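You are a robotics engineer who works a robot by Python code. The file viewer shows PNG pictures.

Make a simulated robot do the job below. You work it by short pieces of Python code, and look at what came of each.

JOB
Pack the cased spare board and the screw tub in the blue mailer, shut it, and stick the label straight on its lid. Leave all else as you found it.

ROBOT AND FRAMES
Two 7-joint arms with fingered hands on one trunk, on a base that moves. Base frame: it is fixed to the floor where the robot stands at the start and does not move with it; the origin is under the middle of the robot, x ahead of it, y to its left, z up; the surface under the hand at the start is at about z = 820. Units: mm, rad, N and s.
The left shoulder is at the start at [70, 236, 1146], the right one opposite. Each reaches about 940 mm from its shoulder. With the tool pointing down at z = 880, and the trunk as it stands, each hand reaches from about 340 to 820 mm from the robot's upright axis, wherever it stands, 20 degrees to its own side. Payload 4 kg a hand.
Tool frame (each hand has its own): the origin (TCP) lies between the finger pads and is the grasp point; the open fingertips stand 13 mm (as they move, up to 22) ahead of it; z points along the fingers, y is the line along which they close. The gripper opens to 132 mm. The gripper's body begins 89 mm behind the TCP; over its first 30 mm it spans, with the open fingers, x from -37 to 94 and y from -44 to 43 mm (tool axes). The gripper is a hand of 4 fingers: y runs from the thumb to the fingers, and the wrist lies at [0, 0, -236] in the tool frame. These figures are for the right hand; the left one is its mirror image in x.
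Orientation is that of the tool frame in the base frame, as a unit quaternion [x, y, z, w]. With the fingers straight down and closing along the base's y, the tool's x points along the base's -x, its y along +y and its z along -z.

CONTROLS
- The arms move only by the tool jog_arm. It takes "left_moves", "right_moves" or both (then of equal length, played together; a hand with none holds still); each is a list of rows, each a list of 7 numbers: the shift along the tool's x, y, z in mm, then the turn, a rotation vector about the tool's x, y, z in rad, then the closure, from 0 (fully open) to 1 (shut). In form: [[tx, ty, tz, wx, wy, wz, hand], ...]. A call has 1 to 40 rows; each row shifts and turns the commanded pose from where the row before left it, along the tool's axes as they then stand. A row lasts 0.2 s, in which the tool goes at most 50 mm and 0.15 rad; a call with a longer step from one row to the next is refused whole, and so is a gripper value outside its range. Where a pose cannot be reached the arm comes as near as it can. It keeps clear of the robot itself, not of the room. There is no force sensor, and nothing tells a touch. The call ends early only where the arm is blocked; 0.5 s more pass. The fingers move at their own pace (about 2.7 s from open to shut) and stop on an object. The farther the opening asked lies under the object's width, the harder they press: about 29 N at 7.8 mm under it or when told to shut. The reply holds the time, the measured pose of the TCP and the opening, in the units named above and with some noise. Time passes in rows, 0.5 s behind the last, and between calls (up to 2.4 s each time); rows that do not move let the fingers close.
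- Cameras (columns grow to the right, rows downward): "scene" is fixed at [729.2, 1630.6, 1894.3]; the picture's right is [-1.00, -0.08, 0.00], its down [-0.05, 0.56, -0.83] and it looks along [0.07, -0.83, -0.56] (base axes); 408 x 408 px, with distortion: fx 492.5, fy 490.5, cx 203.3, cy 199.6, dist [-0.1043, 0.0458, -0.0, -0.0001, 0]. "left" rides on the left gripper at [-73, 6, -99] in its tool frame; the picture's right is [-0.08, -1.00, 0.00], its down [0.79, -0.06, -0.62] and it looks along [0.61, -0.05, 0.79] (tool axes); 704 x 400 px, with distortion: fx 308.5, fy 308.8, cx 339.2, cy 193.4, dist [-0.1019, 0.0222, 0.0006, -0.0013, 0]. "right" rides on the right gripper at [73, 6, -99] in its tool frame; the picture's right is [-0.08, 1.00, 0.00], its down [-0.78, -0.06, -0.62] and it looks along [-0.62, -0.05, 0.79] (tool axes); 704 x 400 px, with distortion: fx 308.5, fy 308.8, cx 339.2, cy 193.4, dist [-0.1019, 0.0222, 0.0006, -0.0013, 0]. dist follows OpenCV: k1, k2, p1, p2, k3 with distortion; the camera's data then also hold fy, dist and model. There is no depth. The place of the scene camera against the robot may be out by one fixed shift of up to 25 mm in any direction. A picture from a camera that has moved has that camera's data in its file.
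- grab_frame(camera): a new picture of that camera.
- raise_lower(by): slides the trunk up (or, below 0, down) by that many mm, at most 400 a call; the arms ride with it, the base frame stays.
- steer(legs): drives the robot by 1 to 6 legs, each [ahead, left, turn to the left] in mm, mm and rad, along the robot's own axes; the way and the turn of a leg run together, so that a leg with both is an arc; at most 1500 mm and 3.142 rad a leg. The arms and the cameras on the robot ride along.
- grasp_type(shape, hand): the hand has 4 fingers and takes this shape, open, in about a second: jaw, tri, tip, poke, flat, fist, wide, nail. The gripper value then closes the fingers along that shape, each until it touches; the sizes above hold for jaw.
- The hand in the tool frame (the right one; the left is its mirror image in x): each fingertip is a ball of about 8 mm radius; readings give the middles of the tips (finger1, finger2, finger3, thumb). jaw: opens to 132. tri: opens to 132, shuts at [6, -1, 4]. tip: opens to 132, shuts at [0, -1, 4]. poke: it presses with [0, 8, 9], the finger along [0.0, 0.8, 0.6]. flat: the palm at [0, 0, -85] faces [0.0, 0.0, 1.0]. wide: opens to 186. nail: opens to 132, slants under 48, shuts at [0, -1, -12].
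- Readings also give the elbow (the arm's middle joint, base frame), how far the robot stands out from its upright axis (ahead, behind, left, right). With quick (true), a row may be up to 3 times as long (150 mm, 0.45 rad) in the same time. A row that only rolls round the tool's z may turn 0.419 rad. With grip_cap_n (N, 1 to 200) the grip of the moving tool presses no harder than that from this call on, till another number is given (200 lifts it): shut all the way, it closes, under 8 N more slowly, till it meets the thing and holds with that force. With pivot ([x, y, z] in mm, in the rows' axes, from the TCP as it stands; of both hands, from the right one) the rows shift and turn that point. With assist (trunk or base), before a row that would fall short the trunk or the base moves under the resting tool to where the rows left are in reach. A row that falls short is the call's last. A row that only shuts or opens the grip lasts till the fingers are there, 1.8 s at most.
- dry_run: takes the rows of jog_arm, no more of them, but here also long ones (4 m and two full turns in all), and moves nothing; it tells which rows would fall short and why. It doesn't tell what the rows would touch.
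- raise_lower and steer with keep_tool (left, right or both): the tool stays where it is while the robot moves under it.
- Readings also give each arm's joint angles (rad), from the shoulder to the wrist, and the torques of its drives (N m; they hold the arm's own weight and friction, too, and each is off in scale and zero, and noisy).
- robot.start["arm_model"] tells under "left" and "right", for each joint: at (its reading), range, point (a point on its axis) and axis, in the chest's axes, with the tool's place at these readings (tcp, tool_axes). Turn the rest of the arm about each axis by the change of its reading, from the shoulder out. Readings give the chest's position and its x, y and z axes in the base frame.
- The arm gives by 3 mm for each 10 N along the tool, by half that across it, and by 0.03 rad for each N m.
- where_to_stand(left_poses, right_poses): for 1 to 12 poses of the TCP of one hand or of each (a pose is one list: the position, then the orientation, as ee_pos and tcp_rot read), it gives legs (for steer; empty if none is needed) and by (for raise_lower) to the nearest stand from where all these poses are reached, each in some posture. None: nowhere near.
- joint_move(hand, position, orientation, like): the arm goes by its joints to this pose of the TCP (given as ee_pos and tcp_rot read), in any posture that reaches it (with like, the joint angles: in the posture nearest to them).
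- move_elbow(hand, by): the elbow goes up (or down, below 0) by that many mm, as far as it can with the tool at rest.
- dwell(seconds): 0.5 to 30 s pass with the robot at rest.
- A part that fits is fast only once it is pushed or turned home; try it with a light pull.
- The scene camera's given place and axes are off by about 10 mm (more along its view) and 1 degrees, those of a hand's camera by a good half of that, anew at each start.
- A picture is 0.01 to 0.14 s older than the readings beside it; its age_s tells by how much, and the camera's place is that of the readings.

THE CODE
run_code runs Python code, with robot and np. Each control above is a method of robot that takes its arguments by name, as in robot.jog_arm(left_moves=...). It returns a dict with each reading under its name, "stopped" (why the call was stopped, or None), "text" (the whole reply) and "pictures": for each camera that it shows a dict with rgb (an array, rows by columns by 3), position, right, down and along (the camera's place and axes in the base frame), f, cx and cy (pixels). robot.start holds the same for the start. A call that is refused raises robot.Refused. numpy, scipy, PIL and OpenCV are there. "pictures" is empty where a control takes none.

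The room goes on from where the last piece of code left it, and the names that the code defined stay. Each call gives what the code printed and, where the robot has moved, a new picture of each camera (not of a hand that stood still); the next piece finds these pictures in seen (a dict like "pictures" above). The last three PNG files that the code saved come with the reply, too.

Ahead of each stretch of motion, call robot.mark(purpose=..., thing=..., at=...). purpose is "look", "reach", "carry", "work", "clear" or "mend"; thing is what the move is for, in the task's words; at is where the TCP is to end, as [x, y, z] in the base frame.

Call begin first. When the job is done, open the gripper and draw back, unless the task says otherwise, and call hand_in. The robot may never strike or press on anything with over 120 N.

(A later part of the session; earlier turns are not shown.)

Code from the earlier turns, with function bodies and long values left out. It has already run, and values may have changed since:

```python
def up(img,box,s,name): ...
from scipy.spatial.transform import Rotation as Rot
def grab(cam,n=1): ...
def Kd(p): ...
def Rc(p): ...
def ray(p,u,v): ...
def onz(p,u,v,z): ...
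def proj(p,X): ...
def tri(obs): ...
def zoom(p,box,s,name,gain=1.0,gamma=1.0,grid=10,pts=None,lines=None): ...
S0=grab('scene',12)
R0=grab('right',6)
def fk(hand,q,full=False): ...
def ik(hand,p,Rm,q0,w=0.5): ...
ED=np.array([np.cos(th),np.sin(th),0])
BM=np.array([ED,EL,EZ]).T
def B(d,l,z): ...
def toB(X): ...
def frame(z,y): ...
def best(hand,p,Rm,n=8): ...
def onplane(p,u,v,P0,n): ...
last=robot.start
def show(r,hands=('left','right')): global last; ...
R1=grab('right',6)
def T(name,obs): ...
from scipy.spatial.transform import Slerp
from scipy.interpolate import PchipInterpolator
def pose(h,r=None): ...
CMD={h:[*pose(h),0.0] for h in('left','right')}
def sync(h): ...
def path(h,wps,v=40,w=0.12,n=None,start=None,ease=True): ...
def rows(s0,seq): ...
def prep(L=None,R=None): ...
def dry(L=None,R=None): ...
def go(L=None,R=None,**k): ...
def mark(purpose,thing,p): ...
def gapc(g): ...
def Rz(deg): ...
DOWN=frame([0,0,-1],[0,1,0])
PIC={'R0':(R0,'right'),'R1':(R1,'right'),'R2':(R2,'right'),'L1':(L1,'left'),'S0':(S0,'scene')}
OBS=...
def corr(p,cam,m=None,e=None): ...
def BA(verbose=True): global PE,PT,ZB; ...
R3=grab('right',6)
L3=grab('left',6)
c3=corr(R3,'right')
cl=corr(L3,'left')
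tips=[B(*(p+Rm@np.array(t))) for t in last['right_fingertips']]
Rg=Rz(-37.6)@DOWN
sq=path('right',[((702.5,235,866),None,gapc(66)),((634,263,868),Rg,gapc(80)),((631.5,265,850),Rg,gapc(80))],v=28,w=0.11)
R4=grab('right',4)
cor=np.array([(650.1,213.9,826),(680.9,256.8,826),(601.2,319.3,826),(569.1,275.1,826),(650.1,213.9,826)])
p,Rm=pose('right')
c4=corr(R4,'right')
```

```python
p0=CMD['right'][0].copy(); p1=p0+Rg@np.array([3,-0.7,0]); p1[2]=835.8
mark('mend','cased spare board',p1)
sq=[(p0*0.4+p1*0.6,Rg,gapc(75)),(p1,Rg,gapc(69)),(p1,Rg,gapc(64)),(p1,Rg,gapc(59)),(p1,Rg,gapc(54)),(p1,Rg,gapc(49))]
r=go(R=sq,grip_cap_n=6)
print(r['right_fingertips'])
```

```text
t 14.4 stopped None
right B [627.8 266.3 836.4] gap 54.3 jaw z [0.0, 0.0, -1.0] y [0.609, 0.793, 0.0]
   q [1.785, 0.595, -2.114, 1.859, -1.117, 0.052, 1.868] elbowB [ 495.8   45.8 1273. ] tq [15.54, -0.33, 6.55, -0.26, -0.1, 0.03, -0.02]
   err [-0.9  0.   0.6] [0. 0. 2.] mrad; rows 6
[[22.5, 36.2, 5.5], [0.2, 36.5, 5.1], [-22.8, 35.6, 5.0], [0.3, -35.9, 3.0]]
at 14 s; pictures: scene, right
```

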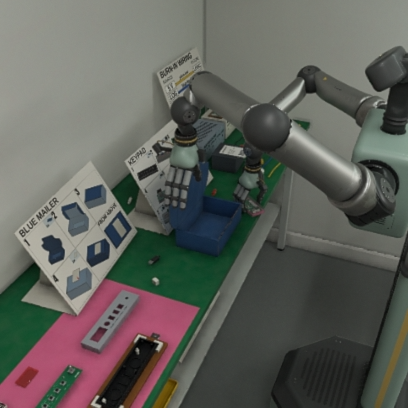

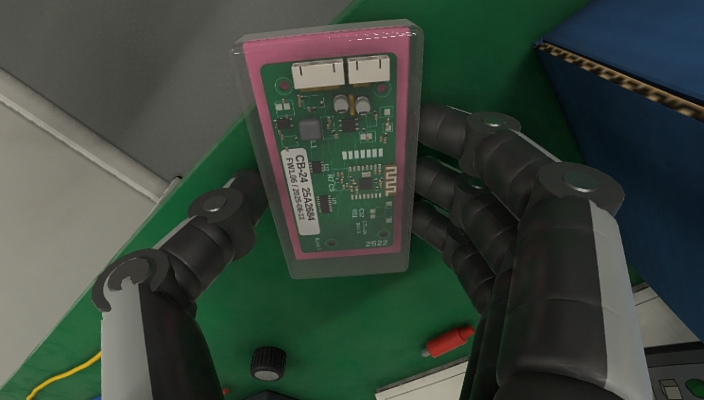

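```python
cs=corr(S0,'scene')
for h,pts in(('left',[(317.5,144.5),(317.5,155),(288,152),(312,152),(291,137),(311,137),(291,113),(316,113),(268,147),(276,154)]),('right',[(262,97),(262,106),(268,104),(287,104),(270,92),(286,92)])):
    p=np.array(robot.start[h+'_ee_pos']);Rm=Rot.from_quat(robot.start[h+'_tcp_rot']).as_matrix()
    for uv in pts: print(h,uv,[ (Rm.T@(onplane(cs,*uv,p+Rm@np.array([0,y,0]),Rm[:,1])-p)).round() for y in(-30,0,30)])
S4=grab('scene',8)
zoom(S4,(150,70,300,230),7,'a.png',gain=1.5,gamma=0.8)
```

```text
left (317.5, 144.5) [array([  63.,  -30., -125.]), array([  58.,    0., -140.]), array([  52.,   30., -156.])]
left (317.5, 155) [array([ 67., -30., -88.]), array([  62.,   -0., -104.]), array([  57.,   30., -120.])]
left (288, 152) [array([-26., -30., -94.]), array([ -29.,   -0., -110.]), array([ -33.,   30., -126.])]
left (312, 152) [array([ 49., -30., -98.]), array([  44.,   -0., -114.]), array([  39.,   30., -129.])]
left (291, 137) [array([ -22.,  -30., -147.]), array([ -25.,   -0., -162.]), array([ -29.,   30., -177.])]
left (311, 137) [array([  40.,  -30., -150.]), array([  35.,   -0., -165.]), array([  30.,   30., -180.])]
left (291, 113) [array([ -29.,  -30., -228.]), array([ -33.,   -0., -241.]), array([ -36.,   30., -254.])]
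left (316, 113) [array([  45.,  -30., -231.]), array([  40.,   -0., -244.]), array([  36.,   30., -257.])]
left (268, 147) [array([ -90.,  -30., -109.]), array([ -92.,   -0., -124.]), array([ -94.,   30., -140.])]
left (276, 154) [array([-63., -30., -85.]), array([ -66.,   -0., -101.]), array([ -68.,   30., -117.])]
right (262, 97) [array([ -58.,  -30., -126.]), array([ -60.,    0., -138.]), array([ -61.,   30., -150.])]
right (262, 106) [array([-56., -30., -88.]), array([ -57.,    0., -101.]), array([ -59.,   30., -114.])]
right (268, 104) [array([-33., -30., -98.]), array([ -35.,    0., -110.]), array([ -36.,   30., -123.])]
right (287, 104) [array([  41.,  -30., -101.]), array([  38.,    0., -113.]), array([  35.,   30., -126.])]
right (270, 92) [array([ -29.,  -30., -148.]), array([ -30.,    0., -160.]), array([ -32.,   30., -171.])]
right (286, 92) [array([  33.,  -30., -151.]), array([  30.,    0., -162.]), array([  27.,   30., -174.])]
at 14 s; pictures: a.png
```

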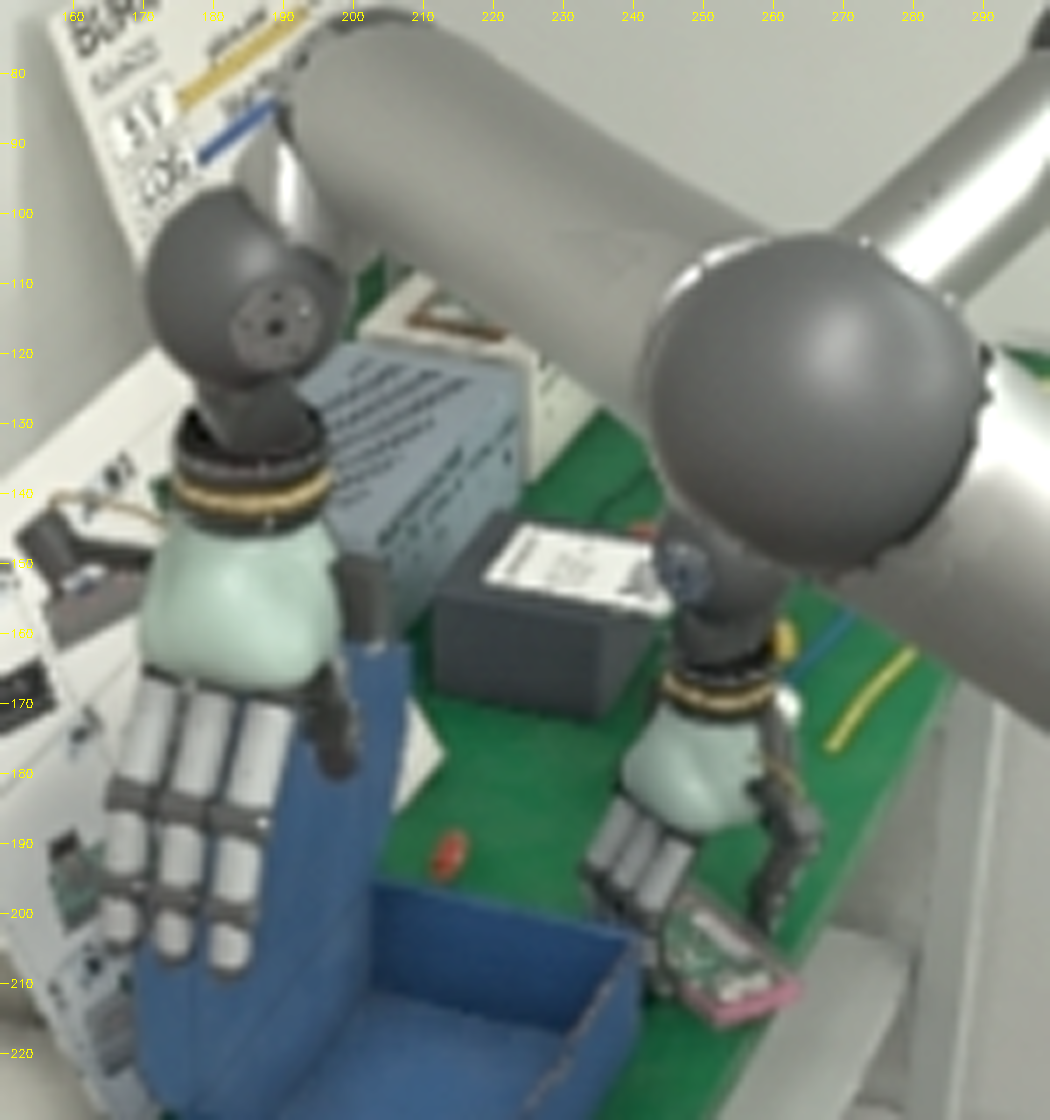

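```python
def Ry(deg): return Rot.from_euler('y',deg,degrees=True).as_matrix()
def Rx(deg): return Rot.from_euler('x',deg,degrees=True).as_matrix()
Rp=Ry(-1.5)@Rz(0.7)@DOWN
print(Rp[:,2].tolist())
mark('carry','cased spare board',(717,507,840))
sq=path('right',[((632,266,880),Rz(-34)@DOWN,None),((660,320,925),Rz(-22)@DOWN,None),((708,470,928),Rp,None),((714,507,890),Rp,None)],v=36)
dry(R=sq)
r=go(R=sq,grip_cap_n=9)
R5=grab('right',4)
```

```text
[0.026176948307873153, 0.0, -0.9996573249755573]
every row is in reach
right fingertips at the last pose, as now bent (base frame): [[824.0, 298.0, 886.0], [846.0, 291.0, 886.0], [868.0, 284.0, 887.0], [824.0, 222.0, 888.0]]
t 17.2 stopped None
right B [713.2 506.7 889.5] gap 53.4 jaw z [0.026, 0.0, -1.0] y [-0.008, 1.0, 0.0]
   q [1.806, -0.113, -2.075, 1.19, -1.145, 0.379, 1.312] elbowB [ 534.9  283.  1291.3] tq [16.63, 2.14, 5.77, -2.39, 0.05, -0.05, 0.06]
   err [-0.8 -0.3 -0.5] [ 0. -0. -4.] mrad; rows 11
at 17 s; pictures: scene, right
```

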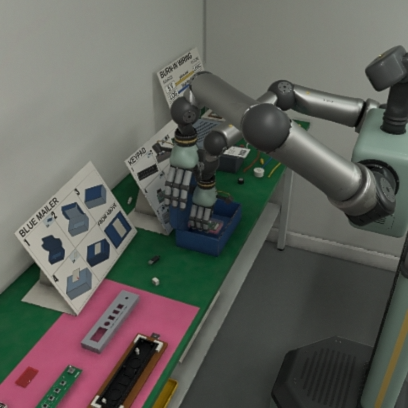

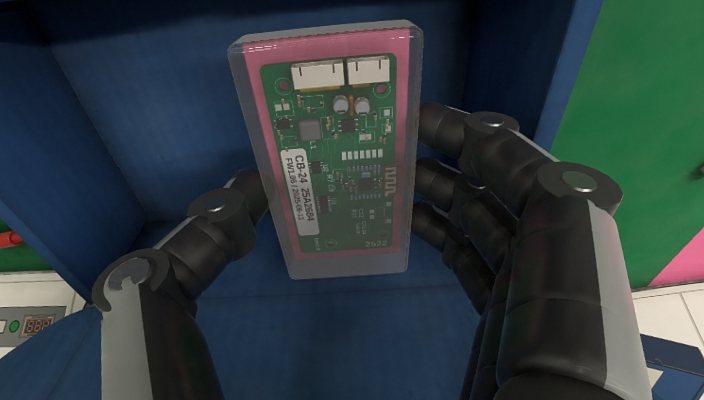

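```python
mark('carry','cased spare board',(718,501,840.5))
sq=path('right',[((716.5,501,862),Rp,None),((718,501,840.8),Rp,None)],v=18)
sq+=[(sq[-1][0],Rp,gapc(66))]
r=go(R=sq)
R6=grab('right',3)
```

```text
t 20.0 stopped None
right B [717.6 501.5 842.1] gap 65.9 jaw z [0.032, 0.001, -0.999] y [-0.014, 1.0, 0.001]
   q [1.735, -0.126, -2.138, 1.155, -1.072, 0.346, 1.304] elbowB [ 537.4  288.2 1263.2] tq [17.53, 1.94, 5.73, -1.5, -0.03, -0.08, 0.03]
   err [-0.4  0.5  1.3] [ 1. -6.  2.] mrad; rows 6
at 20 s; pictures: scene, right
```

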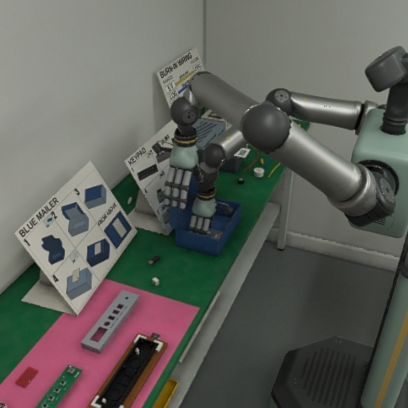

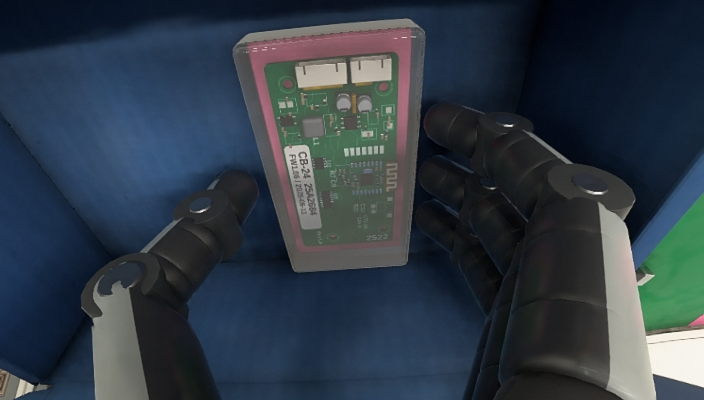

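```python
c0=corr(R0,'right',e=PE['R0'])
for n,uv in dict(blue1=(311,113),blue2=(270,97),blue3=(240,91),yel=(354,69),yplug=(249,103)).items(): print(n,toB(onz(c0,*uv,824)))
print([toB(onz(c0,*uv,842.4)) for uv in[(312,117),(354.5,117),(333,97),(333,137.3)]])
Rt=Rz(-20)@DOWN
mark('reach','screw tub',(673,20,839))
sq=path('right',[((714,500,890),None,None),((700,455,930),Rz(-2)@DOWN,None),((680,300,930),Rz(-8)@DOWN,None),((672,70,910),Rt,gapc(64)),((672,21,880),Rt,gapc(64))],v=44)
dry(R=sq)
r=go(R=sq)
R7=grab('right',4)
```

```text
blue1 [680.2  -1.2 824. ]
blue2 [672.5 -44.9 824. ]
blue3 [672.9 -75.2 824. ]
yel [626.1  30.6 824. ]
yplug [683.6 -65.3 824. ]
[array([676.2,   0.2, 842.4]), array([666.5,  41.1, 842.4]), array([651.6,  15.8, 842.4]), array([693.2,  25.4, 842.4])]
every row is in reach
right fingertips at the last pose, as now bent (base frame): [[650.0, -145.0, 875.0], [668.0, -160.0, 875.0], [686.0, -174.0, 875.0], [616.0, -226.0, 875.0]]
t 24.1 stopped None
right B [671.8  19.7 881.2] gap 64.8 jaw z [0.002, 0.004, -1.0] y [0.344, 0.939, 0.004]
   q [1.934, 0.97, -2.231, 1.536, -1.216, 0.215, 0.873] elbowB [ 403.5  -53.4 1284.5] tq [13.1, -2.94, 7.29, -0.57, -0.21, -0.03, -0.01]
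   err [-0.2 -1.3  1.2] [ 4. -2. -2.] mrad; rows 15
at 24 s; pictures: scene, right
```

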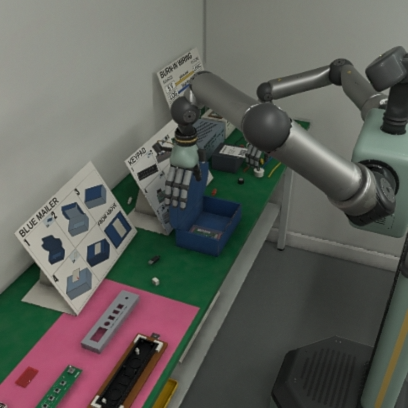

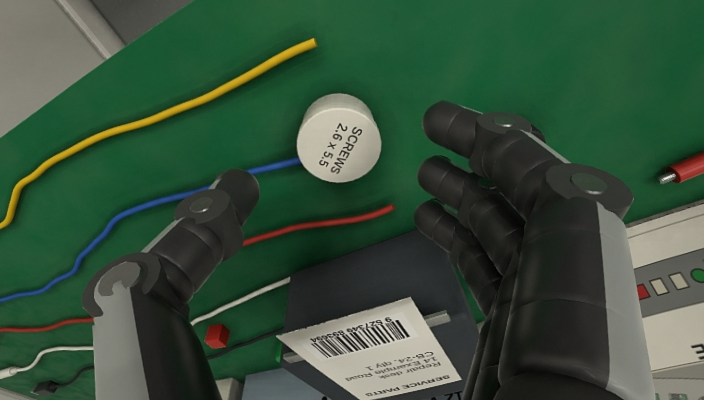

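```python
zoom(R7,(260,270,470,400),6,'a.png',gain=1.1,gamma=0.9,grid=10)
zoom(R7,(230,70,420,250),6,'b.png',gain=1.1,gamma=0.9,grid=10)
c7=corr(R7,'right')
pts=np.array([toB(onz(c7,*uv,842.4)) for uv in[(297,146),(381.5,143),(339,107.5),(339,183)]]);print(pts,pts.mean(0))
```

```text
[[662.5   0.9 842.4]
 [678.7  39.2 842.4]
 [653.2  27.9 842.4]
 [691.8  10.2 842.4]] [671.5  19.6 842.4]
at 24 s; pictures: a.png, b.png
```

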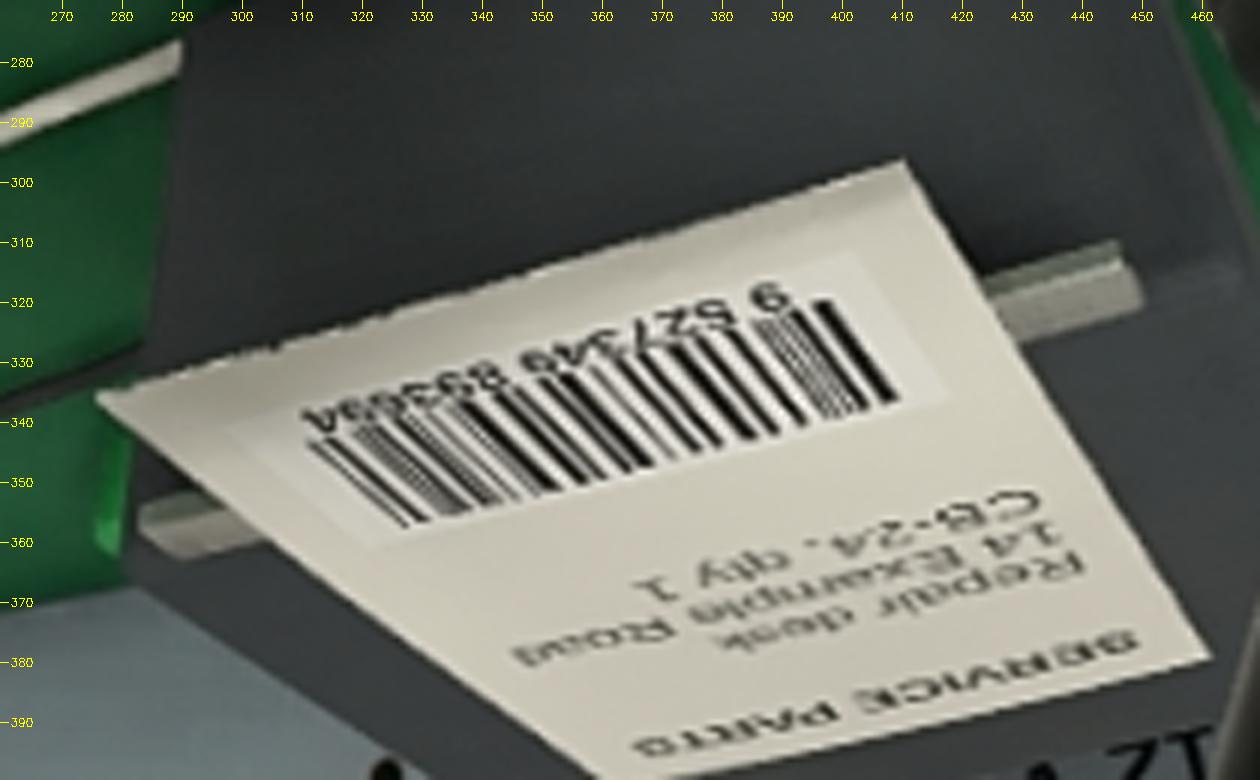

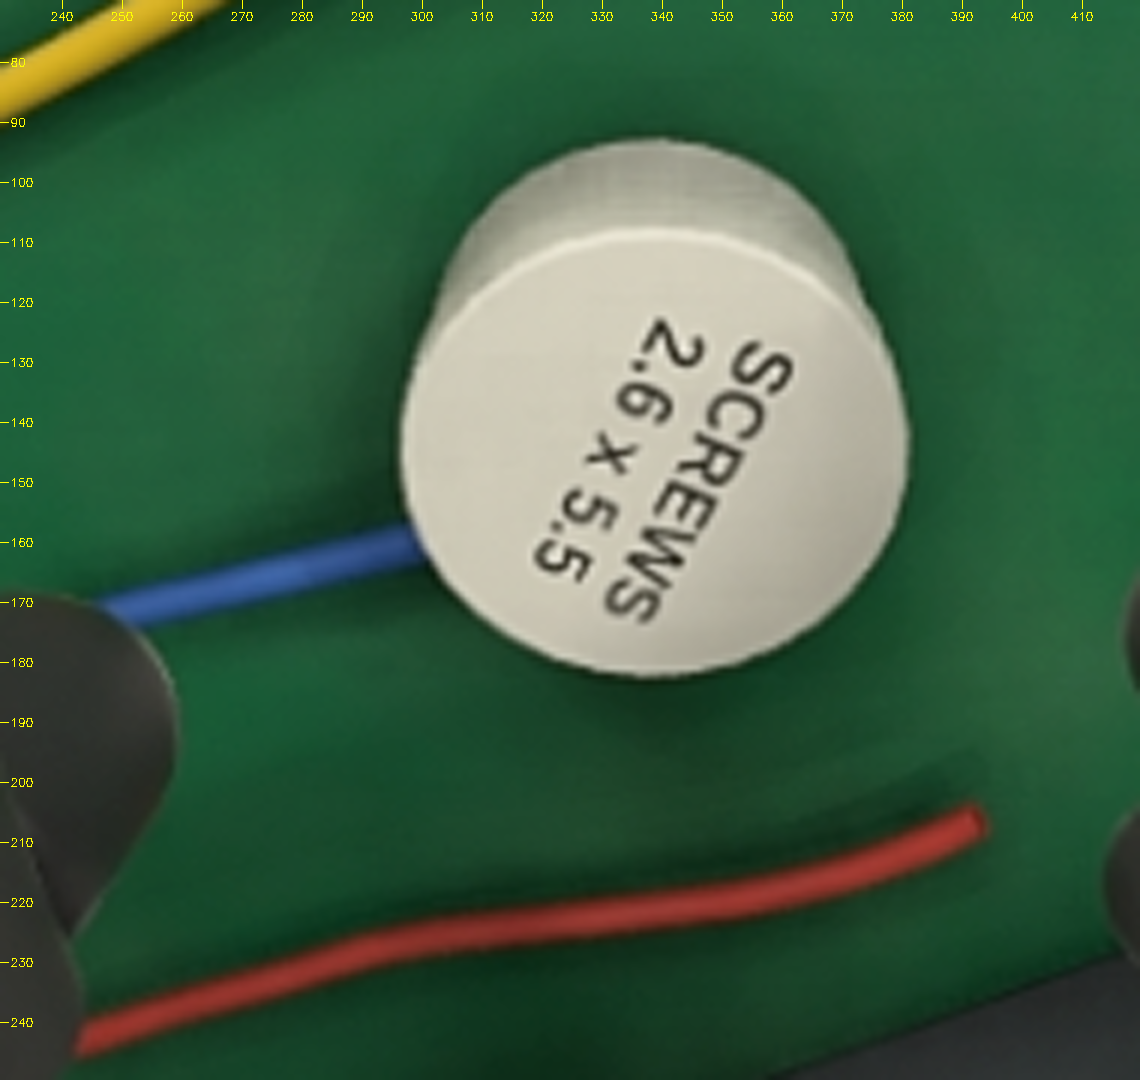

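```python
PIC.update(R7=(R7,'right'))
OBS['labFL']['R7']=(410.5,296);OBS['labFR']['R7']=(275.3,335.5);OBS['labBL']['R7']=(462,379.3);OBS['wire']['R7']=(393,206.5)
p1=np.array([672.2,21.3,837.5])
mark('reach','screw tub',p1)
sq=path('right',[(p1,Rt,gapc(54))],v=20)
sq+=[(p1,Rt,gapc(g)) for g in(48,43,38,34)]
r=go(R=sq,grip_cap_n=6)
print(r['right_fingertips'])
```

```text
t 27.5 stopped None
right B [672.1  21.7 838.8] gap 35.3 jaw z [0.0, 0.006, -1.0] y [0.344, 0.939, 0.006]
   q [1.834, 0.955, -2.227, 1.503, -1.136, 0.182, 0.874] elbowB [ 412.6  -50.6 1262.9] tq [14.01, -1.86, 7.39, -0.83, -0.04, 0.01, 0.01]
   err [-0.1  0.4  1.3] [ 6. -0. -2.] mrad; rows 8
[[22.5, 24.1, 5.4], [0.6, 28.4, 6.1], [-22.6, 22.5, 4.3], [0.2, -24.8, 2.8]]
at 27 s; pictures: scene, right
```

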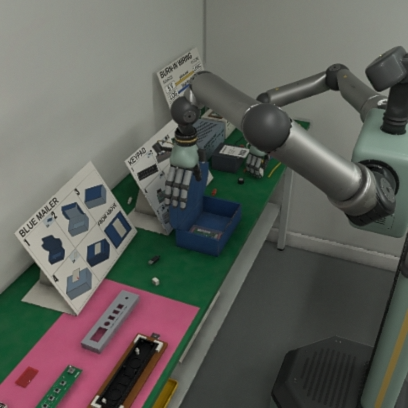

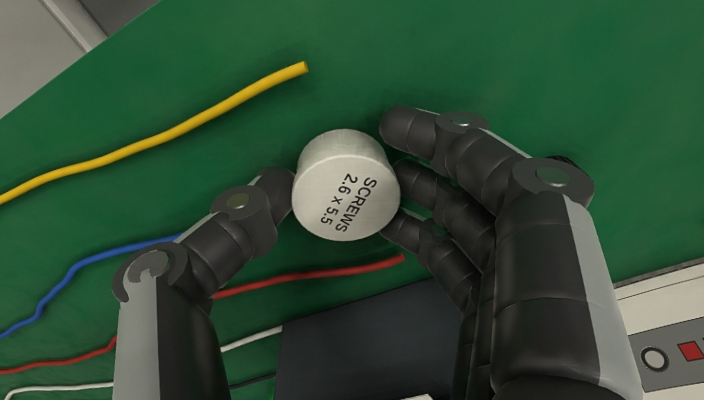

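```python
zoom(R6,(0,0,704,400),2,'a.png',gain=2.2,gamma=0.7,grid=20)
zoom(R5,(0,0,704,400),2,'b.png',gain=2.2,gamma=0.7,grid=20)
c6=corr(R6,'right');c5=corr(R5,'right')
for uv in[(2,117),(100,248),(535,20),(520,100)]: print(toB(onz(c6,*uv,825)))
for uv in[(233,48),(425,25),(292,272),(408,265)]: print('case',toB(onz(c6,*uv,839.5)))
```

```text
[679.  369.3 825. ]
[759.1 366.3 825. ]
[660.6 573.5 825. ]
[689.3 576.1 825. ]
case [660.9 476.3 839.5]
case [658.5 532.1 839.5]
case [768.  476.5 839.5]
case [767.8 535.3 839.5]
at 27 s; pictures: a.png, b.png
```

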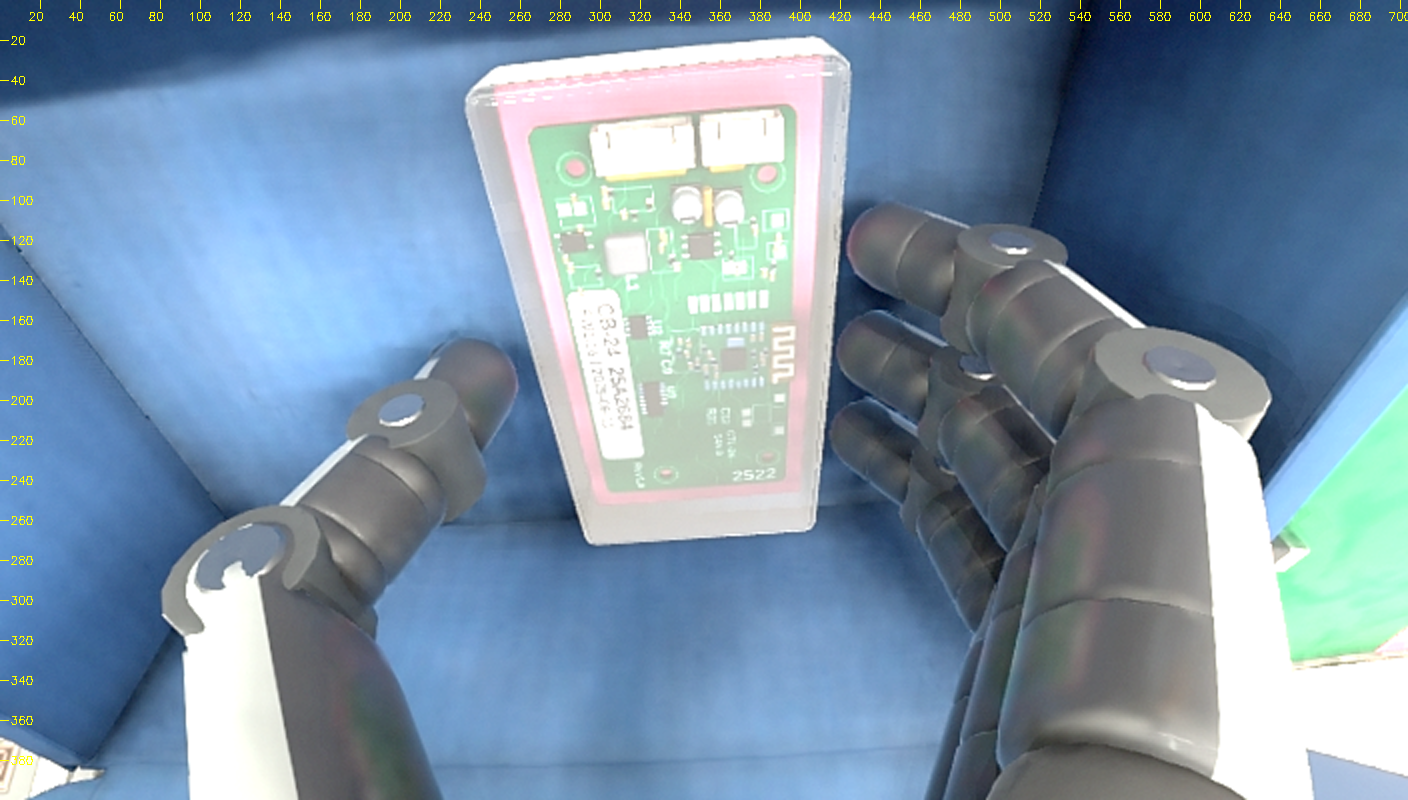

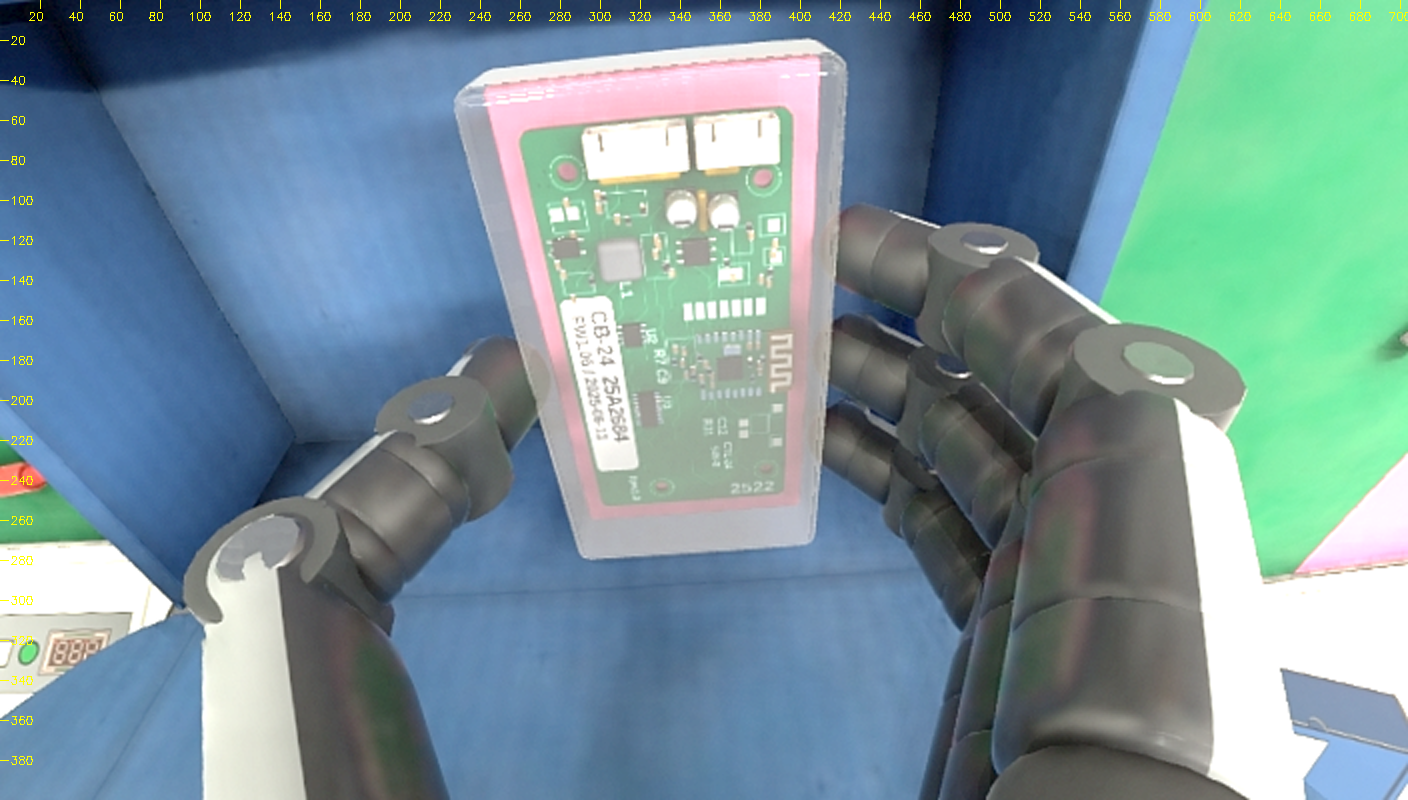

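```python
Rp2=Rx(-4)@Rz(0.7)@DOWN
mark('carry','screw tub',(706,435,843))
sq=path('right',[((668,30,885),Rt,None),((672,130,928),Rz(-14)@DOWN,None),((700,390,930),Rp2,None),((706,438,895),Rp2,None),((706,435.5,862),Rp2,None)],v=42)
sq+=[(np.array([706,435,z]),Rp2,sq[-1][2]) for z in(851,844.5,842.5)]
sq+=[(sq[-1][0],Rp2,gapc(48))]
dry(R=sq)
r=go(R=sq,grip_cap_n=8)
R8=grab('right',3)
```

```text
every row is in reach
right fingertips at the last pose, as now bent (base frame): [[790.0, 220.0, 838.0], [814.0, 217.0, 836.0], [834.0, 205.0, 838.0], [798.0, 167.0, 842.0]]
t 33.1 stopped None
right B [704.9 433.5 842. ] gap 47.5 jaw z [0.001, -0.065, -0.998] y [-0.008, 0.998, -0.065]
   q [1.756, 0.012, -2.126, 1.304, -1.14, 0.295, 1.278] elbowB [ 544.1  238.7 1272.8] tq [17.2, 1.85, 6.23, -1.56, -0.16, -0.08, 0.02]
   err [-1.1 -1.5 -0.5] [ 5. -1. -4.] mrad; rows 18
at 33 s; pictures: scene, right
```

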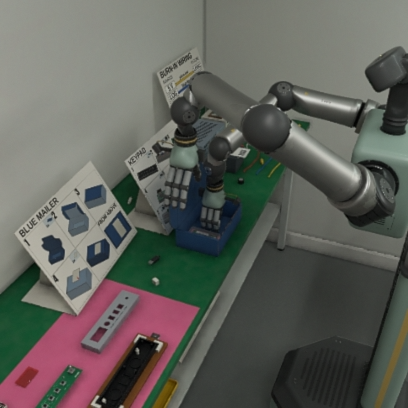

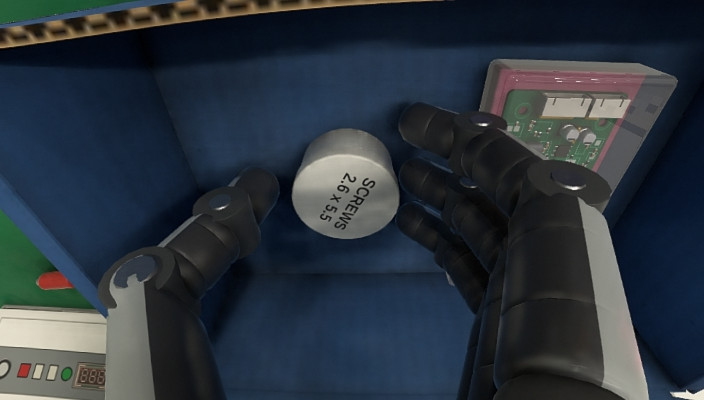

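```python
PIC.update(R5=(R5,'right'),R6=(R6,'right'))
OBS['inBRb']={'R5':(148,221),'S0':(202.6,211)}
OBS['inBRt']={'R1':(431.5,103),'R5':(92,304),'R6':(38,382)}
OBS['flapRbend']={'R1':(387,135),'S0':(207.5,176)}
del OBS['flapRbend']
BA(False)
for n in('inBRb','inBRt','inBLt','inBLb','FRt','FLt','BLt','flapRtip','labFL','labFR','labBL','labBR'): print(n,PT[n])
c1=corr(R1,'right',e=PE['R1']);cs=corr(S0,'scene')
for dd in(781,785):
  print(dd)
  for n,uv in dict(a=(428,104.5),b=(417,108),c=(403,116),d=(394,126),e=(387,135),f=(391,150),g=(395.5,165.5),h=(478.5,173.5),i=(484,180),j=(492,180),k=(501,194),cr0=(433.5,103.7),crL0=(614,91),crL1=(704,134),tk1=(607,167),tk2=(704,159),top1=(638,231),top2=(704,224)).items(): print(' ',n,toB(onplane(c1,*uv,B(dd,0,0),ED)))
for n,uv in dict(a=(175,228.3),b=(171,224.5),c=(169,215),d=(169.3,205),e=(176,196.5),f=(177,188),g=(179,172),h=(199.5,148),i=(201.3,149.5),j=(201,162.5),k=(208.3,161.3)).items(): print('S',n,toB(onplane(cs,*uv,B(783,0,0),ED)))
```

```text
inBRb [782.2 361.2 821.1]
inBRt [779.9 361.2 891.6]
inBLt [778.2 577.5 891.6]
inBLb [777.4 575.3 825.4]
FRt [635.3 353.8 889.2]
FLt [633.3 583.1 889.4]
BLt [780.  584.8 890.6]
flapRtip [ 783.4  305.2 1005.9]
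labFL [733.3  27.2 893.3]
labFR [736.5 -49.1 893.9]
labBL [848.   32.7 894.9]
labBR [851.3 -44.3 895.1]
781
  a [781.  357.6 895.2]
  b [781.  344.2 902.4]
  c [781.  326.3 919.8]
  d [781.  313.9 941. ]
  e [781.  304.9 958.2]
  f [781.  304.6 985.6]
  g [ 781.   304.6 1009.7]
  h [ 781.   362.  1028.7]
  i [ 781.   362.9 1037. ]
  j [ 781.   368.4 1037.8]
  k [ 781.   368.  1053.8]
  cr0 [781.  363.8 894.1]
  crL0 [781.  574.8 888.9]
  crL1 [781.  575.3 995.9]
  tk1 [ 781.   459.  1032.8]
  tk2 [ 781.   538.5 1032.1]
  top1 [ 781.   432.1 1096.7]
  top2 [ 781.   473.8 1095.9]
785
  a [785.  360.3 885.4]
  b [785.  346.4 892.9]
  c [785.  328.  910.9]
  d [785.  315.2 932.7]
  e [785.  306.  950.4]
  f [785.  305.6 978.7]
  g [ 785.   305.6 1003.5]
  h [ 785.   364.8 1023.1]
  i [ 785.   365.7 1031.7]
  j [ 785.   371.4 1032.5]
  k [ 785.  371. 1049.]
  cr0 [785.  366.7 884.3]
  crL0 [785.  584.2 879. ]
  crL1 [785.  584.7 989.3]
  tk1 [ 785.   464.8 1027.4]
  tk2 [ 785.   546.7 1026.6]
  top1 [ 785.   437.  1093.2]
  top2 [ 785.   480.1 1092.4]
S a [783.  591.3 896.5]
S b [783.  618.6 931. ]
S c [783.  629.5 976. ]
S d [ 783.   624.4 1011.5]
S e [ 783.   575.9 1014.3]
S f [ 783.   566.8 1041.5]
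S g [ 783.   549.1 1091.5]
S h [ 783.   386.3 1099.1]
S i [ 783.   370.8 1085.7]
S j [ 783.   373.5 1035.4]
S k [ 783.   306.5 1005.8]
at 33 s; pictures: none, as the robot has not moved
```

```python
def chest(r=None):
    r=r or last
    return np.array(r['chest position']),np.array(r['chest axes']).T
def ikB(h,p,Rm,q0,w=0.5):
    c,A=chest(); return ik(h,A.T@(B(*p)-c),A.T@BM@Rm,q0,w)
def track(h,seq,q0=None,every=2,verbose=True):
    q=np.array(last[h+'_joint angles'] if q0 is None else q0);c,A=chest()
    for i,(p,Rm,_) in enumerate(seq):
        q,e=ikB(h,p,Rm,q,w=2.0)
        if verbose and(i%every==0 or i==len(seq)-1):
            pts=fk(h,q,True)[2]
            print(h,i,np.array(p).round(),'e',round(e,1),[round(x,2) for x in q.tolist()],'elb',toB(c+A@pts[3]).round(),'wr',toB(c+A@pts[5]).round())
    return q
SG={'right':1,'left':-1}
CRE={'right':np.array([783.,363.5]),'left':np.array([781.5,575.])}
def sideR(h,psi,pitch):
    s=SG[h];a=np.radians(psi);b=np.radians(pitch)
    return frame([np.cos(a)*np.cos(b),s*np.sin(a)*np.cos(b),-np.sin(b)],[np.sin(a),-s*np.cos(a),0])
def sideP(h,phi,psi,pitch=15,r=35,z=980):
    s=SG[h];f=np.radians(phi);Rm=sideR(h,psi,pitch)
    tip=np.r_[CRE[h]+r*np.array([-np.sin(f),-s*np.cos(f)]),z]
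    return tip-Rm@np.array([0,-1,4.5]),Rm
for h in('right','left'):
    for phi,psi in[(0,85),(0,70),(50,45),(90,10),(115,0)]:
        p,Rm=sideP(h,phi,psi);c,A=chest()
        b=best(h,A.T@(B(*p)-c),A.T@BM@Rm,8)
        print(h,phi,psi,None if b is None else(round(b[0],2),[round(x,2) for x in b[1].tolist()],toB(c+A@fk(h,b[1],True)[2][3]).round()))
```

```text
right 0 85 (np.float64(0.43), [1.12, 0.71, -1.07, 1.09, -1.04, 0.83, 2.09], array([ 454.,   12., 1114.]))
right 0 70 (np.float64(0.55), [0.75, 0.77, -0.63, 1.46, -0.92, 0.43, 2.3], array([ 391.,  -10., 1049.]))
right 50 45 (np.float64(0.5), [0.31, 0.76, -0.37, 1.98, -0.6, -0.18, 2.5], array([302., -10., 985.]))
right 90 10 (np.float64(0.35), [0.58, 0.69, -1.21, 2.16, 0.76, -0.97, 2.04], array([363.,  21., 991.]))
right 115 0 (np.float64(0.03), [-0.1, -0.37, -0.4, 2.11, 0.55, -0.63, 0.92], array([197., 359., 902.]))
left 0 85 (np.float64(0.45), [1.11, 0.8, -1.09, 1.12, -1.02, 0.87, 2.09], array([ 451.,  919., 1120.]))
left 0 70 (np.float64(0.38), [0.65, 0.75, -0.41, 1.44, -1.08, 0.39, 2.21], array([ 390.,  920., 1031.]))
left 50 45 (np.float64(0.52), [0.21, 0.76, -0.21, 1.99, -0.67, -0.15, 2.48], array([292., 927., 979.]))
left 90 10 (np.float64(0.29), [-0.01, 0.22, -0.4, 2.22, 0.28, -0.84, 1.62], array([230., 756., 881.]))
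left 115 0 (np.float64(0.37), [0.12, 0.15, -0.69, 2.14, 0.93, -0.79, 1.24], array([272., 724., 882.]))
at 33 s; pictures: none, as the robot has not moved
```

```python
def fkB(h,q):
    c,A=chest();p,Rm=fk(h,q);return toB(c+A@p),BM.T@A@Rm
def prepinch(h,back=48):
    p,Rm=sideP(h,0,80);return p-back*np.array([0,SG[h],0.]),Rm
pL,RL=prepinch('left');pR,RR=prepinch('right');print(pL,pR)
qL0=np.array(last['left_joint angles'])
qs=qL0.copy();qs[6]=1.7
qL1,e=ikB('left',pL,RL,qs,w=1.0);print(np.round(qL1,2).tolist(),e)
N=30
vel=np.ones(N);vel[0]=vel[-1]=.45;tt=np.cumsum(vel)/vel.sum()
# left: orientation from joint interpolation, position on a chosen safe curve
pl0=CMD['left'][0]
fp=PchipInterpolator([0,.45,.8,1],np.array([pl0,[705,745,1075],[760,715,1003],pL]))
dR0=Rot.from_matrix(CMD['left'][1]@fkB('left',qL0)[1].T).as_rotvec();dR1=Rot.from_matrix(RL@fkB('left',qL1)[1].T).as_rotvec()
sL=[(fp(t),Rot.from_rotvec(dR0*(1-t)+dR1*t).as_matrix()@fkB('left',qL0+(qL1-qL0)*t)[1],gapc(132-(132-50)*min(1,t*1.3))) for t in tt]
rw=np.array(rows(CMD['left'],sL));print(np.linalg.norm(rw[:,3:6],axis=1).max()*1000)
Rmid=Slerp([0,1],Rot.from_matrix([CMD['right'][1],RR]))
sR=path('right',[((703,437,895),None,None),((697,420,945),Rmid(.1).as_matrix(),None),((700,310,975),Rmid(.5).as_matrix(),gapc(50)),((750,258,982),Rmid(.9).as_matrix(),None),(pR,RR,None)],v=30,w=0.11)
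print(len(sR))
qR1=track('right',sR,every=3);track('left',sL,every=4)
def foldseq(h,a,b,n,c=1.0,**k):
    out=[]
    for phi in np.linspace(a,b,n+1)[1:]:
        out.append((*sideP(h,phi,np.interp(phi,[0,115],[80,4]),**k),c))
    return out
track('right',foldseq('right',0,115,14),qR1);track('left',foldseq('left',0,115,14),qL1)
```

```text
[781.7 662.5 981.2] [783.2 276.  981.2]
[1.17, 0.97, -1.32, 1.25, -0.65, 0.95, 2.36] 0.02135945956412229
175.19692966029558
23
right 0 [706. 436. 855.] e 0.0 [1.77, -0.01, -2.13, 1.27, -1.16, 0.33, 1.26] elb [ 543.  247. 1276.] wr [ 705.  453. 1091.]
right 3 [698. 426. 937.] e 0.0 [1.89, 0.11, -2.02, 1.35, -1.24, 0.47, 1.31] elb [ 534.  206. 1318.] wr [ 714.  421. 1173.]
right 6 [697. 387. 960.] e 0.0 [1.86, 0.32, -1.94, 1.36, -1.24, 0.6, 1.38] elb [ 525.  135. 1308.] wr [ 739.  334. 1187.]
right 9 [699. 340. 971.] e 0.0 [1.8, 0.53, -1.88, 1.35, -1.22, 0.72, 1.45] elb [ 505.   69. 1284.] wr [ 752.  237. 1176.]
right 12 [701. 305. 976.] e 0.0 [1.7, 0.7, -1.79, 1.33, -1.18, 0.82, 1.56] elb [ 480.   19. 1254.] wr [ 752.  155. 1152.]
right 15 [713. 278. 980.] e 0.0 [1.57, 0.82, -1.67, 1.28, -1.11, 0.91, 1.72] elb [ 456.  -13. 1219.] wr [ 747.   90. 1119.]
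right 18 [737. 260. 982.] e 0.0 [1.38, 0.89, -1.48, 1.23, -0.99, 0.96, 1.94] elb [ 434.  -31. 1181.] wr [ 741.   47. 1083.]
right 21 [776. 271. 981.] e 0.0 [1.15, 0.88, -1.22, 1.22, -0.83, 0.9, 2.22] elb [ 422.  -30. 1134.] wr [ 742.   47. 1047.]
right 22 [783. 276. 981.] e 0.0 [1.12, 0.87, -1.18, 1.21, -0.81, 0.88, 2.26] elb [ 423.  -26. 1127.] wr [ 744.   51. 1042.]
left 0 [ 685.  710. 1136.] e 0.0 [2.41, 0.57, -2.22, 1.56, -1.45, 0.7, -2.27] elb [ 428.  856. 1437.] wr [ 688.  716. 1372.]
left 4 [ 688.  729. 1120.] e 0.0 [2.32, 0.71, -2.18, 1.47, -1.45, 0.78, -1.82] elb [ 427.  897. 1400.] wr [ 704.  787. 1348.]
left 8 [ 695.  741. 1100.] e 0.0 [2.19, 0.79, -2.12, 1.35, -1.45, 0.88, -1.34] elb [ 432.  919. 1362.] wr [ 720.  846. 1310.]
left 12 [ 704.  745. 1078.] e 0.0 [2.03, 0.85, -2.03, 1.22, -1.45, 0.99, -0.81] elb [ 440.  932. 1322.] wr [ 733.  891. 1261.]
left 16 [ 720.  741. 1051.] e 0.0 [1.82, 0.86, -1.86, 1.08, -1.45, 1.06, -0.26] elb [ 452.  935. 1276.] wr [ 745.  920. 1202.]
left 20 [ 745.  727. 1019.] e 0.0 [1.59, 0.83, -1.65, 0.91, -1.45, 1.09, 0.33] elb [ 468.  924. 1226.] wr [ 756.  931. 1138.]
left 24 [766. 707. 997.] e 0.0 [1.33, 0.81, -1.26, 0.84, -1.45, 0.97, 0.99] elb [ 466.  920. 1170.] wr [ 756.  926. 1085.]
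left 28 [780. 668. 982.] e 0.0 [0.99, 0.78, -0.74, 1.01, -1.34, 0.71, 1.8] elb [ 440.  920. 1098.] wr [ 744.  892. 1046.]
left 29 [782. 662. 981.] e 0.0 [0.95, 0.77, -0.69, 1.04, -1.33, 0.68, 1.89] elb [ 437.  918. 1090.] wr [ 742.  887. 1042.]
right 0 [778. 324. 981.] e 0.0 [0.98, 0.89, -1.06, 1.44, -0.66, 0.63, 2.43] elb [ 404.  -32. 1102.] wr [ 717.  104. 1042.]
right 2 [767. 327. 981.] e 0.0 [0.82, 0.98, -0.96, 1.69, -0.48, 0.37, 2.58] elb [ 364.  -54. 1089.] wr [ 666.  123. 1042.]
right 4 [758. 333. 981.] e 0.0 [0.7, 1.03, -0.93, 1.88, -0.32, 0.09, 2.67] elb [ 338.  -64. 1082.] wr [ 620.  151. 1042.]
right 6 [751. 341. 981.] e 0.0 [0.62, 1.02, -0.93, 2.03, -0.19, -0.21, 2.68] elb [ 326.  -63. 1070.] wr [ 581.  188. 1042.]
right 8 [746. 351. 981.] e 0.0 [0.56, 0.96, -0.94, 2.13, -0.04, -0.52, 2.62] elb [ 326.  -49. 1046.] wr [ 551.  233. 1042.]
right 10 [744. 361. 981.] e 0.0 [0.51, 0.82, -0.99, 2.18, 0.23, -0.79, 2.39] elb [ 334.  -16. 1008.] wr [ 530.  282. 1042.]
right 12 [745. 372. 981.] e 0.0 [0.5, 0.6, -1.12, 2.15, 0.79, -0.96, 1.91] elb [353.  47. 965.] wr [ 520.  334. 1042.]
right 13 [747. 377. 981.] e 0.0 [0.51, 0.46, -1.16, 2.09, 1.1, -0.97, 1.62] elb [365.  92. 946.] wr [ 519.  361. 1042.]
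left 0 [776. 614. 981.] e 0.0 [1.05, 1.0, -1.21, 1.47, -0.51, 0.7, 2.52] elb [ 400.  967. 1126.] wr [ 716.  834. 1042.]
left 2 [766. 611. 981.] e 0.0 [0.91, 1.1, -1.14, 1.71, -0.33, 0.43, 2.66] elb [ 362.  988. 1121.] wr [ 665.  816. 1042.]
left 4 [757. 605. 981.] e 0.0 [0.81, 1.16, -1.12, 1.9, -0.18, 0.15, 2.73] elb [ 339.  999. 1119.] wr [ 619.  787. 1042.]
left 6 [749. 597. 981.] e 0.0 [0.74, 1.17, -1.12, 2.05, -0.05, -0.16, 2.75] elb [ 330. 1000. 1112.] wr [ 580.  750. 1042.]
left 8 [745. 588. 981.] e 0.0 [0.69, 1.11, -1.14, 2.16, 0.08, -0.47, 2.7] elb [ 334.  990. 1092.] wr [ 549.  706. 1042.]
left 10 [743. 577. 981.] e 0.0 [0.63, 0.98, -1.16, 2.21, 0.31, -0.77, 2.51] elb [ 348.  964. 1055.] wr [ 529.  656. 1042.]
left 12 [744. 567. 981.] e 0.1 [0.6, 0.76, -1.25, 2.19, 0.81, -0.97, 2.06] elb [ 371.  909. 1004.] wr [ 519.  604. 1042.]
left 13 [746. 562. 981.] e 0.1 [0.59, 0.61, -1.28, 2.14, 1.15, -1.01, 1.74] elb [385. 864. 977.] wr [ 518.  578. 1042.]
at 33 s; pictures: none, as the robot has not moved
```

```python
def toolpt(u,v,x):
    c=corr(R1,'right');p=np.array([ 0,0,0.])
    pp=dict(R1);pp.update(position=np.array([73,6,-99.]),right=np.array([-0.0785,0.997,0]),down=np.array([-0.785,-0.0617,-0.616]),along=np.array([-0.614,-0.0486,0.788]))
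    pp=corr(pp,'right');return onplane(pp,u,v,[x,0,0],np.array([1.,0,0]))
for g,pip,dip,t1,t2 in[(132,(600,187),(565,123),(120,277),(138,210)),(78,(596,184),(523,123),(105,284),(186,207)),(54,(580,181),(494,123),(118,275),(215,204)),(35,(553,177),(460,122),(147,262),(237,200))]:
    print(g,toolpt(*pip,34),toolpt(*dip,33),toolpt(*t1,12),toolpt(*t2,11))
```

```text
132 [ 34.   55.  -50.3] [ 33.   66.5 -20.1] [ 12.  -56.7 -47.5] [ 11.  -67.5 -18.2]
78 [ 34.   54.8 -49.3] [ 33.   54.7 -18.8] [ 12.  -59.8 -49.7] [ 11.  -49.7 -18.4]
54 [ 34.   52.2 -47.9] [ 33.   46.7 -17.8] [ 12.  -57.7 -46.8] [ 11.  -39.7 -17.8]
35 [ 34.   47.4 -46. ] [ 33.   37.5 -16. ] [ 12.  -51.2 -42.7] [ 11.  -32.5 -16.4]
at 33 s; pictures: none, as the robot has not moved
```

```python
GG=[0,35,54,78,132]
def handpts(h,c):
    g=132*(1-c);I=lambda v:np.interp(g,GG,v)
    out=[]
    def cap(a,b,r,n,name):
        for t in np.linspace(0,1,n): out.append((*(np.array(a)*(1-t)+np.array(b)*t),r,name))
    for i,x in enumerate((23,0,-23)):
        tip=(x,8+g/2,5);dip=(x,I([23,37.5,46.7,54.7,66.5]),I([-14,-16,-18,-19,-20]));pip=(x,I([40,47.4,52.2,54.8,55]),I([-42,-46,-48,-49,-50]));m=(x,32,-92)
        out.append((*tip,8,'tip%d'%i));cap(np.array(tip)*.6+np.array(dip)*.4,dip,8.7,3,'fd');cap(dip,pip,10,4,'fm');cap(pip,m,11,5,'fp')
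    tip=(0,-10-g/2,4);dip=(0,I([-22,-32.5,-39.7,-49.7,-67.5]),I([-15,-16.4,-17.8,-18.4,-18.2]));pip=(0,I([-43,-51,-57.7,-60,-57]),I([-41,-43,-47,-50,-48]));m=(0,-32,-92)
    out.append((*tip,8,'ttip'));cap(np.array(tip)*.6+np.array(dip)*.4,dip,9,3,'td');cap(dip,pip,10.5,4,'tm');cap(pip,m,12,5,'tp')
    for x in(-22,0,22):
        for y in(-28,0,28):
            for z in(-102,-125): out.append((x,y,z,16,'palm'))
    cap((0,0,-150),(0,0,-236),36,5,'wrist');out.append((0,0,-240,45,'wrist'))
    cap((-48,0,-102),(-48,0,-126),16,3,'block');cap((45,6,-118),(75,6,-114),8,3,'cam');cap((80,-4,-108),(80,16,-108),17,2,'cam')
    A=np.array([o[:4] for o in out],float)
    if h=='left': A[:,0]*=-1
    return A,[o[4] for o in out]
BOX=dict(d0=634.,d1=783.,l0=353.5,l1=584.,zt=890.,zh=891.,dh=782.3,Ls=144.,lr=363.5,ll=575.)
FO=np.array([(3,0),(4,6),(11,19),(29,37),(50,50),(66,59),(117,59),(137,2),(137,0)],float)
from matplotlib.path import Path as MP
def gridpoly(P,st=3):
    mn,mx=P.min(0),P.max(0);G=np.array([(a,b) for a in np.arange(mn[0],mx[0]+.1,st) for b in np.arange(mn[1],mx[1]+.1,st)])
    G=G[MP(P).contains_points(G)];E=np.concatenate([np.linspace(P[i],P[(i+1)%len(P)],int(np.linalg.norm(P[i]-P[(i+1)%len(P)])/2)+2) for i in range(len(P))])
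    return np.r_[G,E]
FG=gridpoly(FO)
def lidax(al):
    a=np.radians(al);return np.array([-np.cos(a),0,np.sin(a)]),np.array([-np.sin(a),0,-np.cos(a)])  # along lid, inward normal
def lidpt(al,s,hh,l):
    u,n=lidax(al);return np.array([BOX['dh'],0,BOX['zh']])+np.multiply.outer(s,u)+np.multiply.outer(hh,n)+np.multiply.outer(l,[0,1,0])
def rect(a0,a1,b0,b1,st=3): return gridpoly(np.array([(a0,b0),(a1,b0),(a1,b1),(a0,b1)],float),st)
LG=rect(0,144,363.5,575);TG=rect(0,62,369,570)
def boxpts(al=90,pr=0,pl=0,pt=0):
    b=BOX;o={}
    o['lid']=lidpt(al,LG[:,0],0*LG[:,0],LG[:,1])
    f=np.radians(pr);o['flapR']=lidpt(al,FG[:,0],FG[:,1]*np.sin(f),b['lr']-FG[:,1]*np.cos(f))
    f=np.radians(pl);o['flapL']=lidpt(al,FG[:,0],FG[:,1]*np.sin(f),b['ll']+FG[:,1]*np.cos(f))
    f=np.radians(pt);o['tuck']=lidpt(al,b['Ls']+TG[:,0]*np.cos(f),TG[:,0]*np.sin(f),TG[:,1])
    o['walls']=WALLS;o['card']=CARD
    return o
g=rect(634,783,822,889);g2=rect(353.5,584,822,889)
WALLS=np.concatenate([np.c_[g[:,0],0*g[:,0]+l,g[:,1]] for l in(355,361,577,583)]+[np.c_[0*g2[:,0]+d,g2[:,0],g2[:,1]] for d in(635.5,782)])
print('card top',T('x',[(corr(R1,'right'),230,386),(corr(S0,'scene'),179.5,114)]))
g=rect(120,572,0,300,8);CARD=np.c_[839+g[:,1]*0.5,g[:,0],822+g[:,1]*0.866]
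from scipy.spatial import cKDTree
def clear(h,p,Rm,c,bp,top=3):
    A,nm=handpts(h,c);X=p+A[:,:3]@Rm.T;res=[]
    for k,P in bp.items():
        d=cKDTree(P).query(X)[0]-A[:,3]-1.5;i=d.argmin();res.append((round(float(d[i]),1),k,nm[i]))
    res.append((round(float((X[:,2]-A[:,3]).min()-822),1),'bench',''))
    return sorted(res)[:top]
N=37
vel=np.ones(N);vel[0]=vel[-1]=.5;tt=np.cumsum(vel)/vel.sum()
sL=[(fp(t),Rot.from_rotvec(dR0*(1-t)+dR1*t).as_matrix()@fkB('left',qL0+(qL1-qL0)*t)[1],gapc(132-(132-50)*min(1,t*1.3))) for t in tt]
rw=np.array(rows(CMD['left'],sL));print(np.linalg.norm(rw[:,3:6],axis=1).max()*1000)
bp=boxpts()
for i,s in enumerate(sR): print('R',i,clear('right',*s,bp,2))
for i,s in enumerate(sL):
    if i%4==0: print('L',i,clear('left',*s,bp,2))
dry(sL,sR)
```

```text
Traceback (most recent call last):
  File "code31", line 23, in <module>
    from matplotlib.path import Path as MP
ModuleNotFoundError: No module named 'matplotlib'
at 33 s; pictures: none, as the robot has not moved
```

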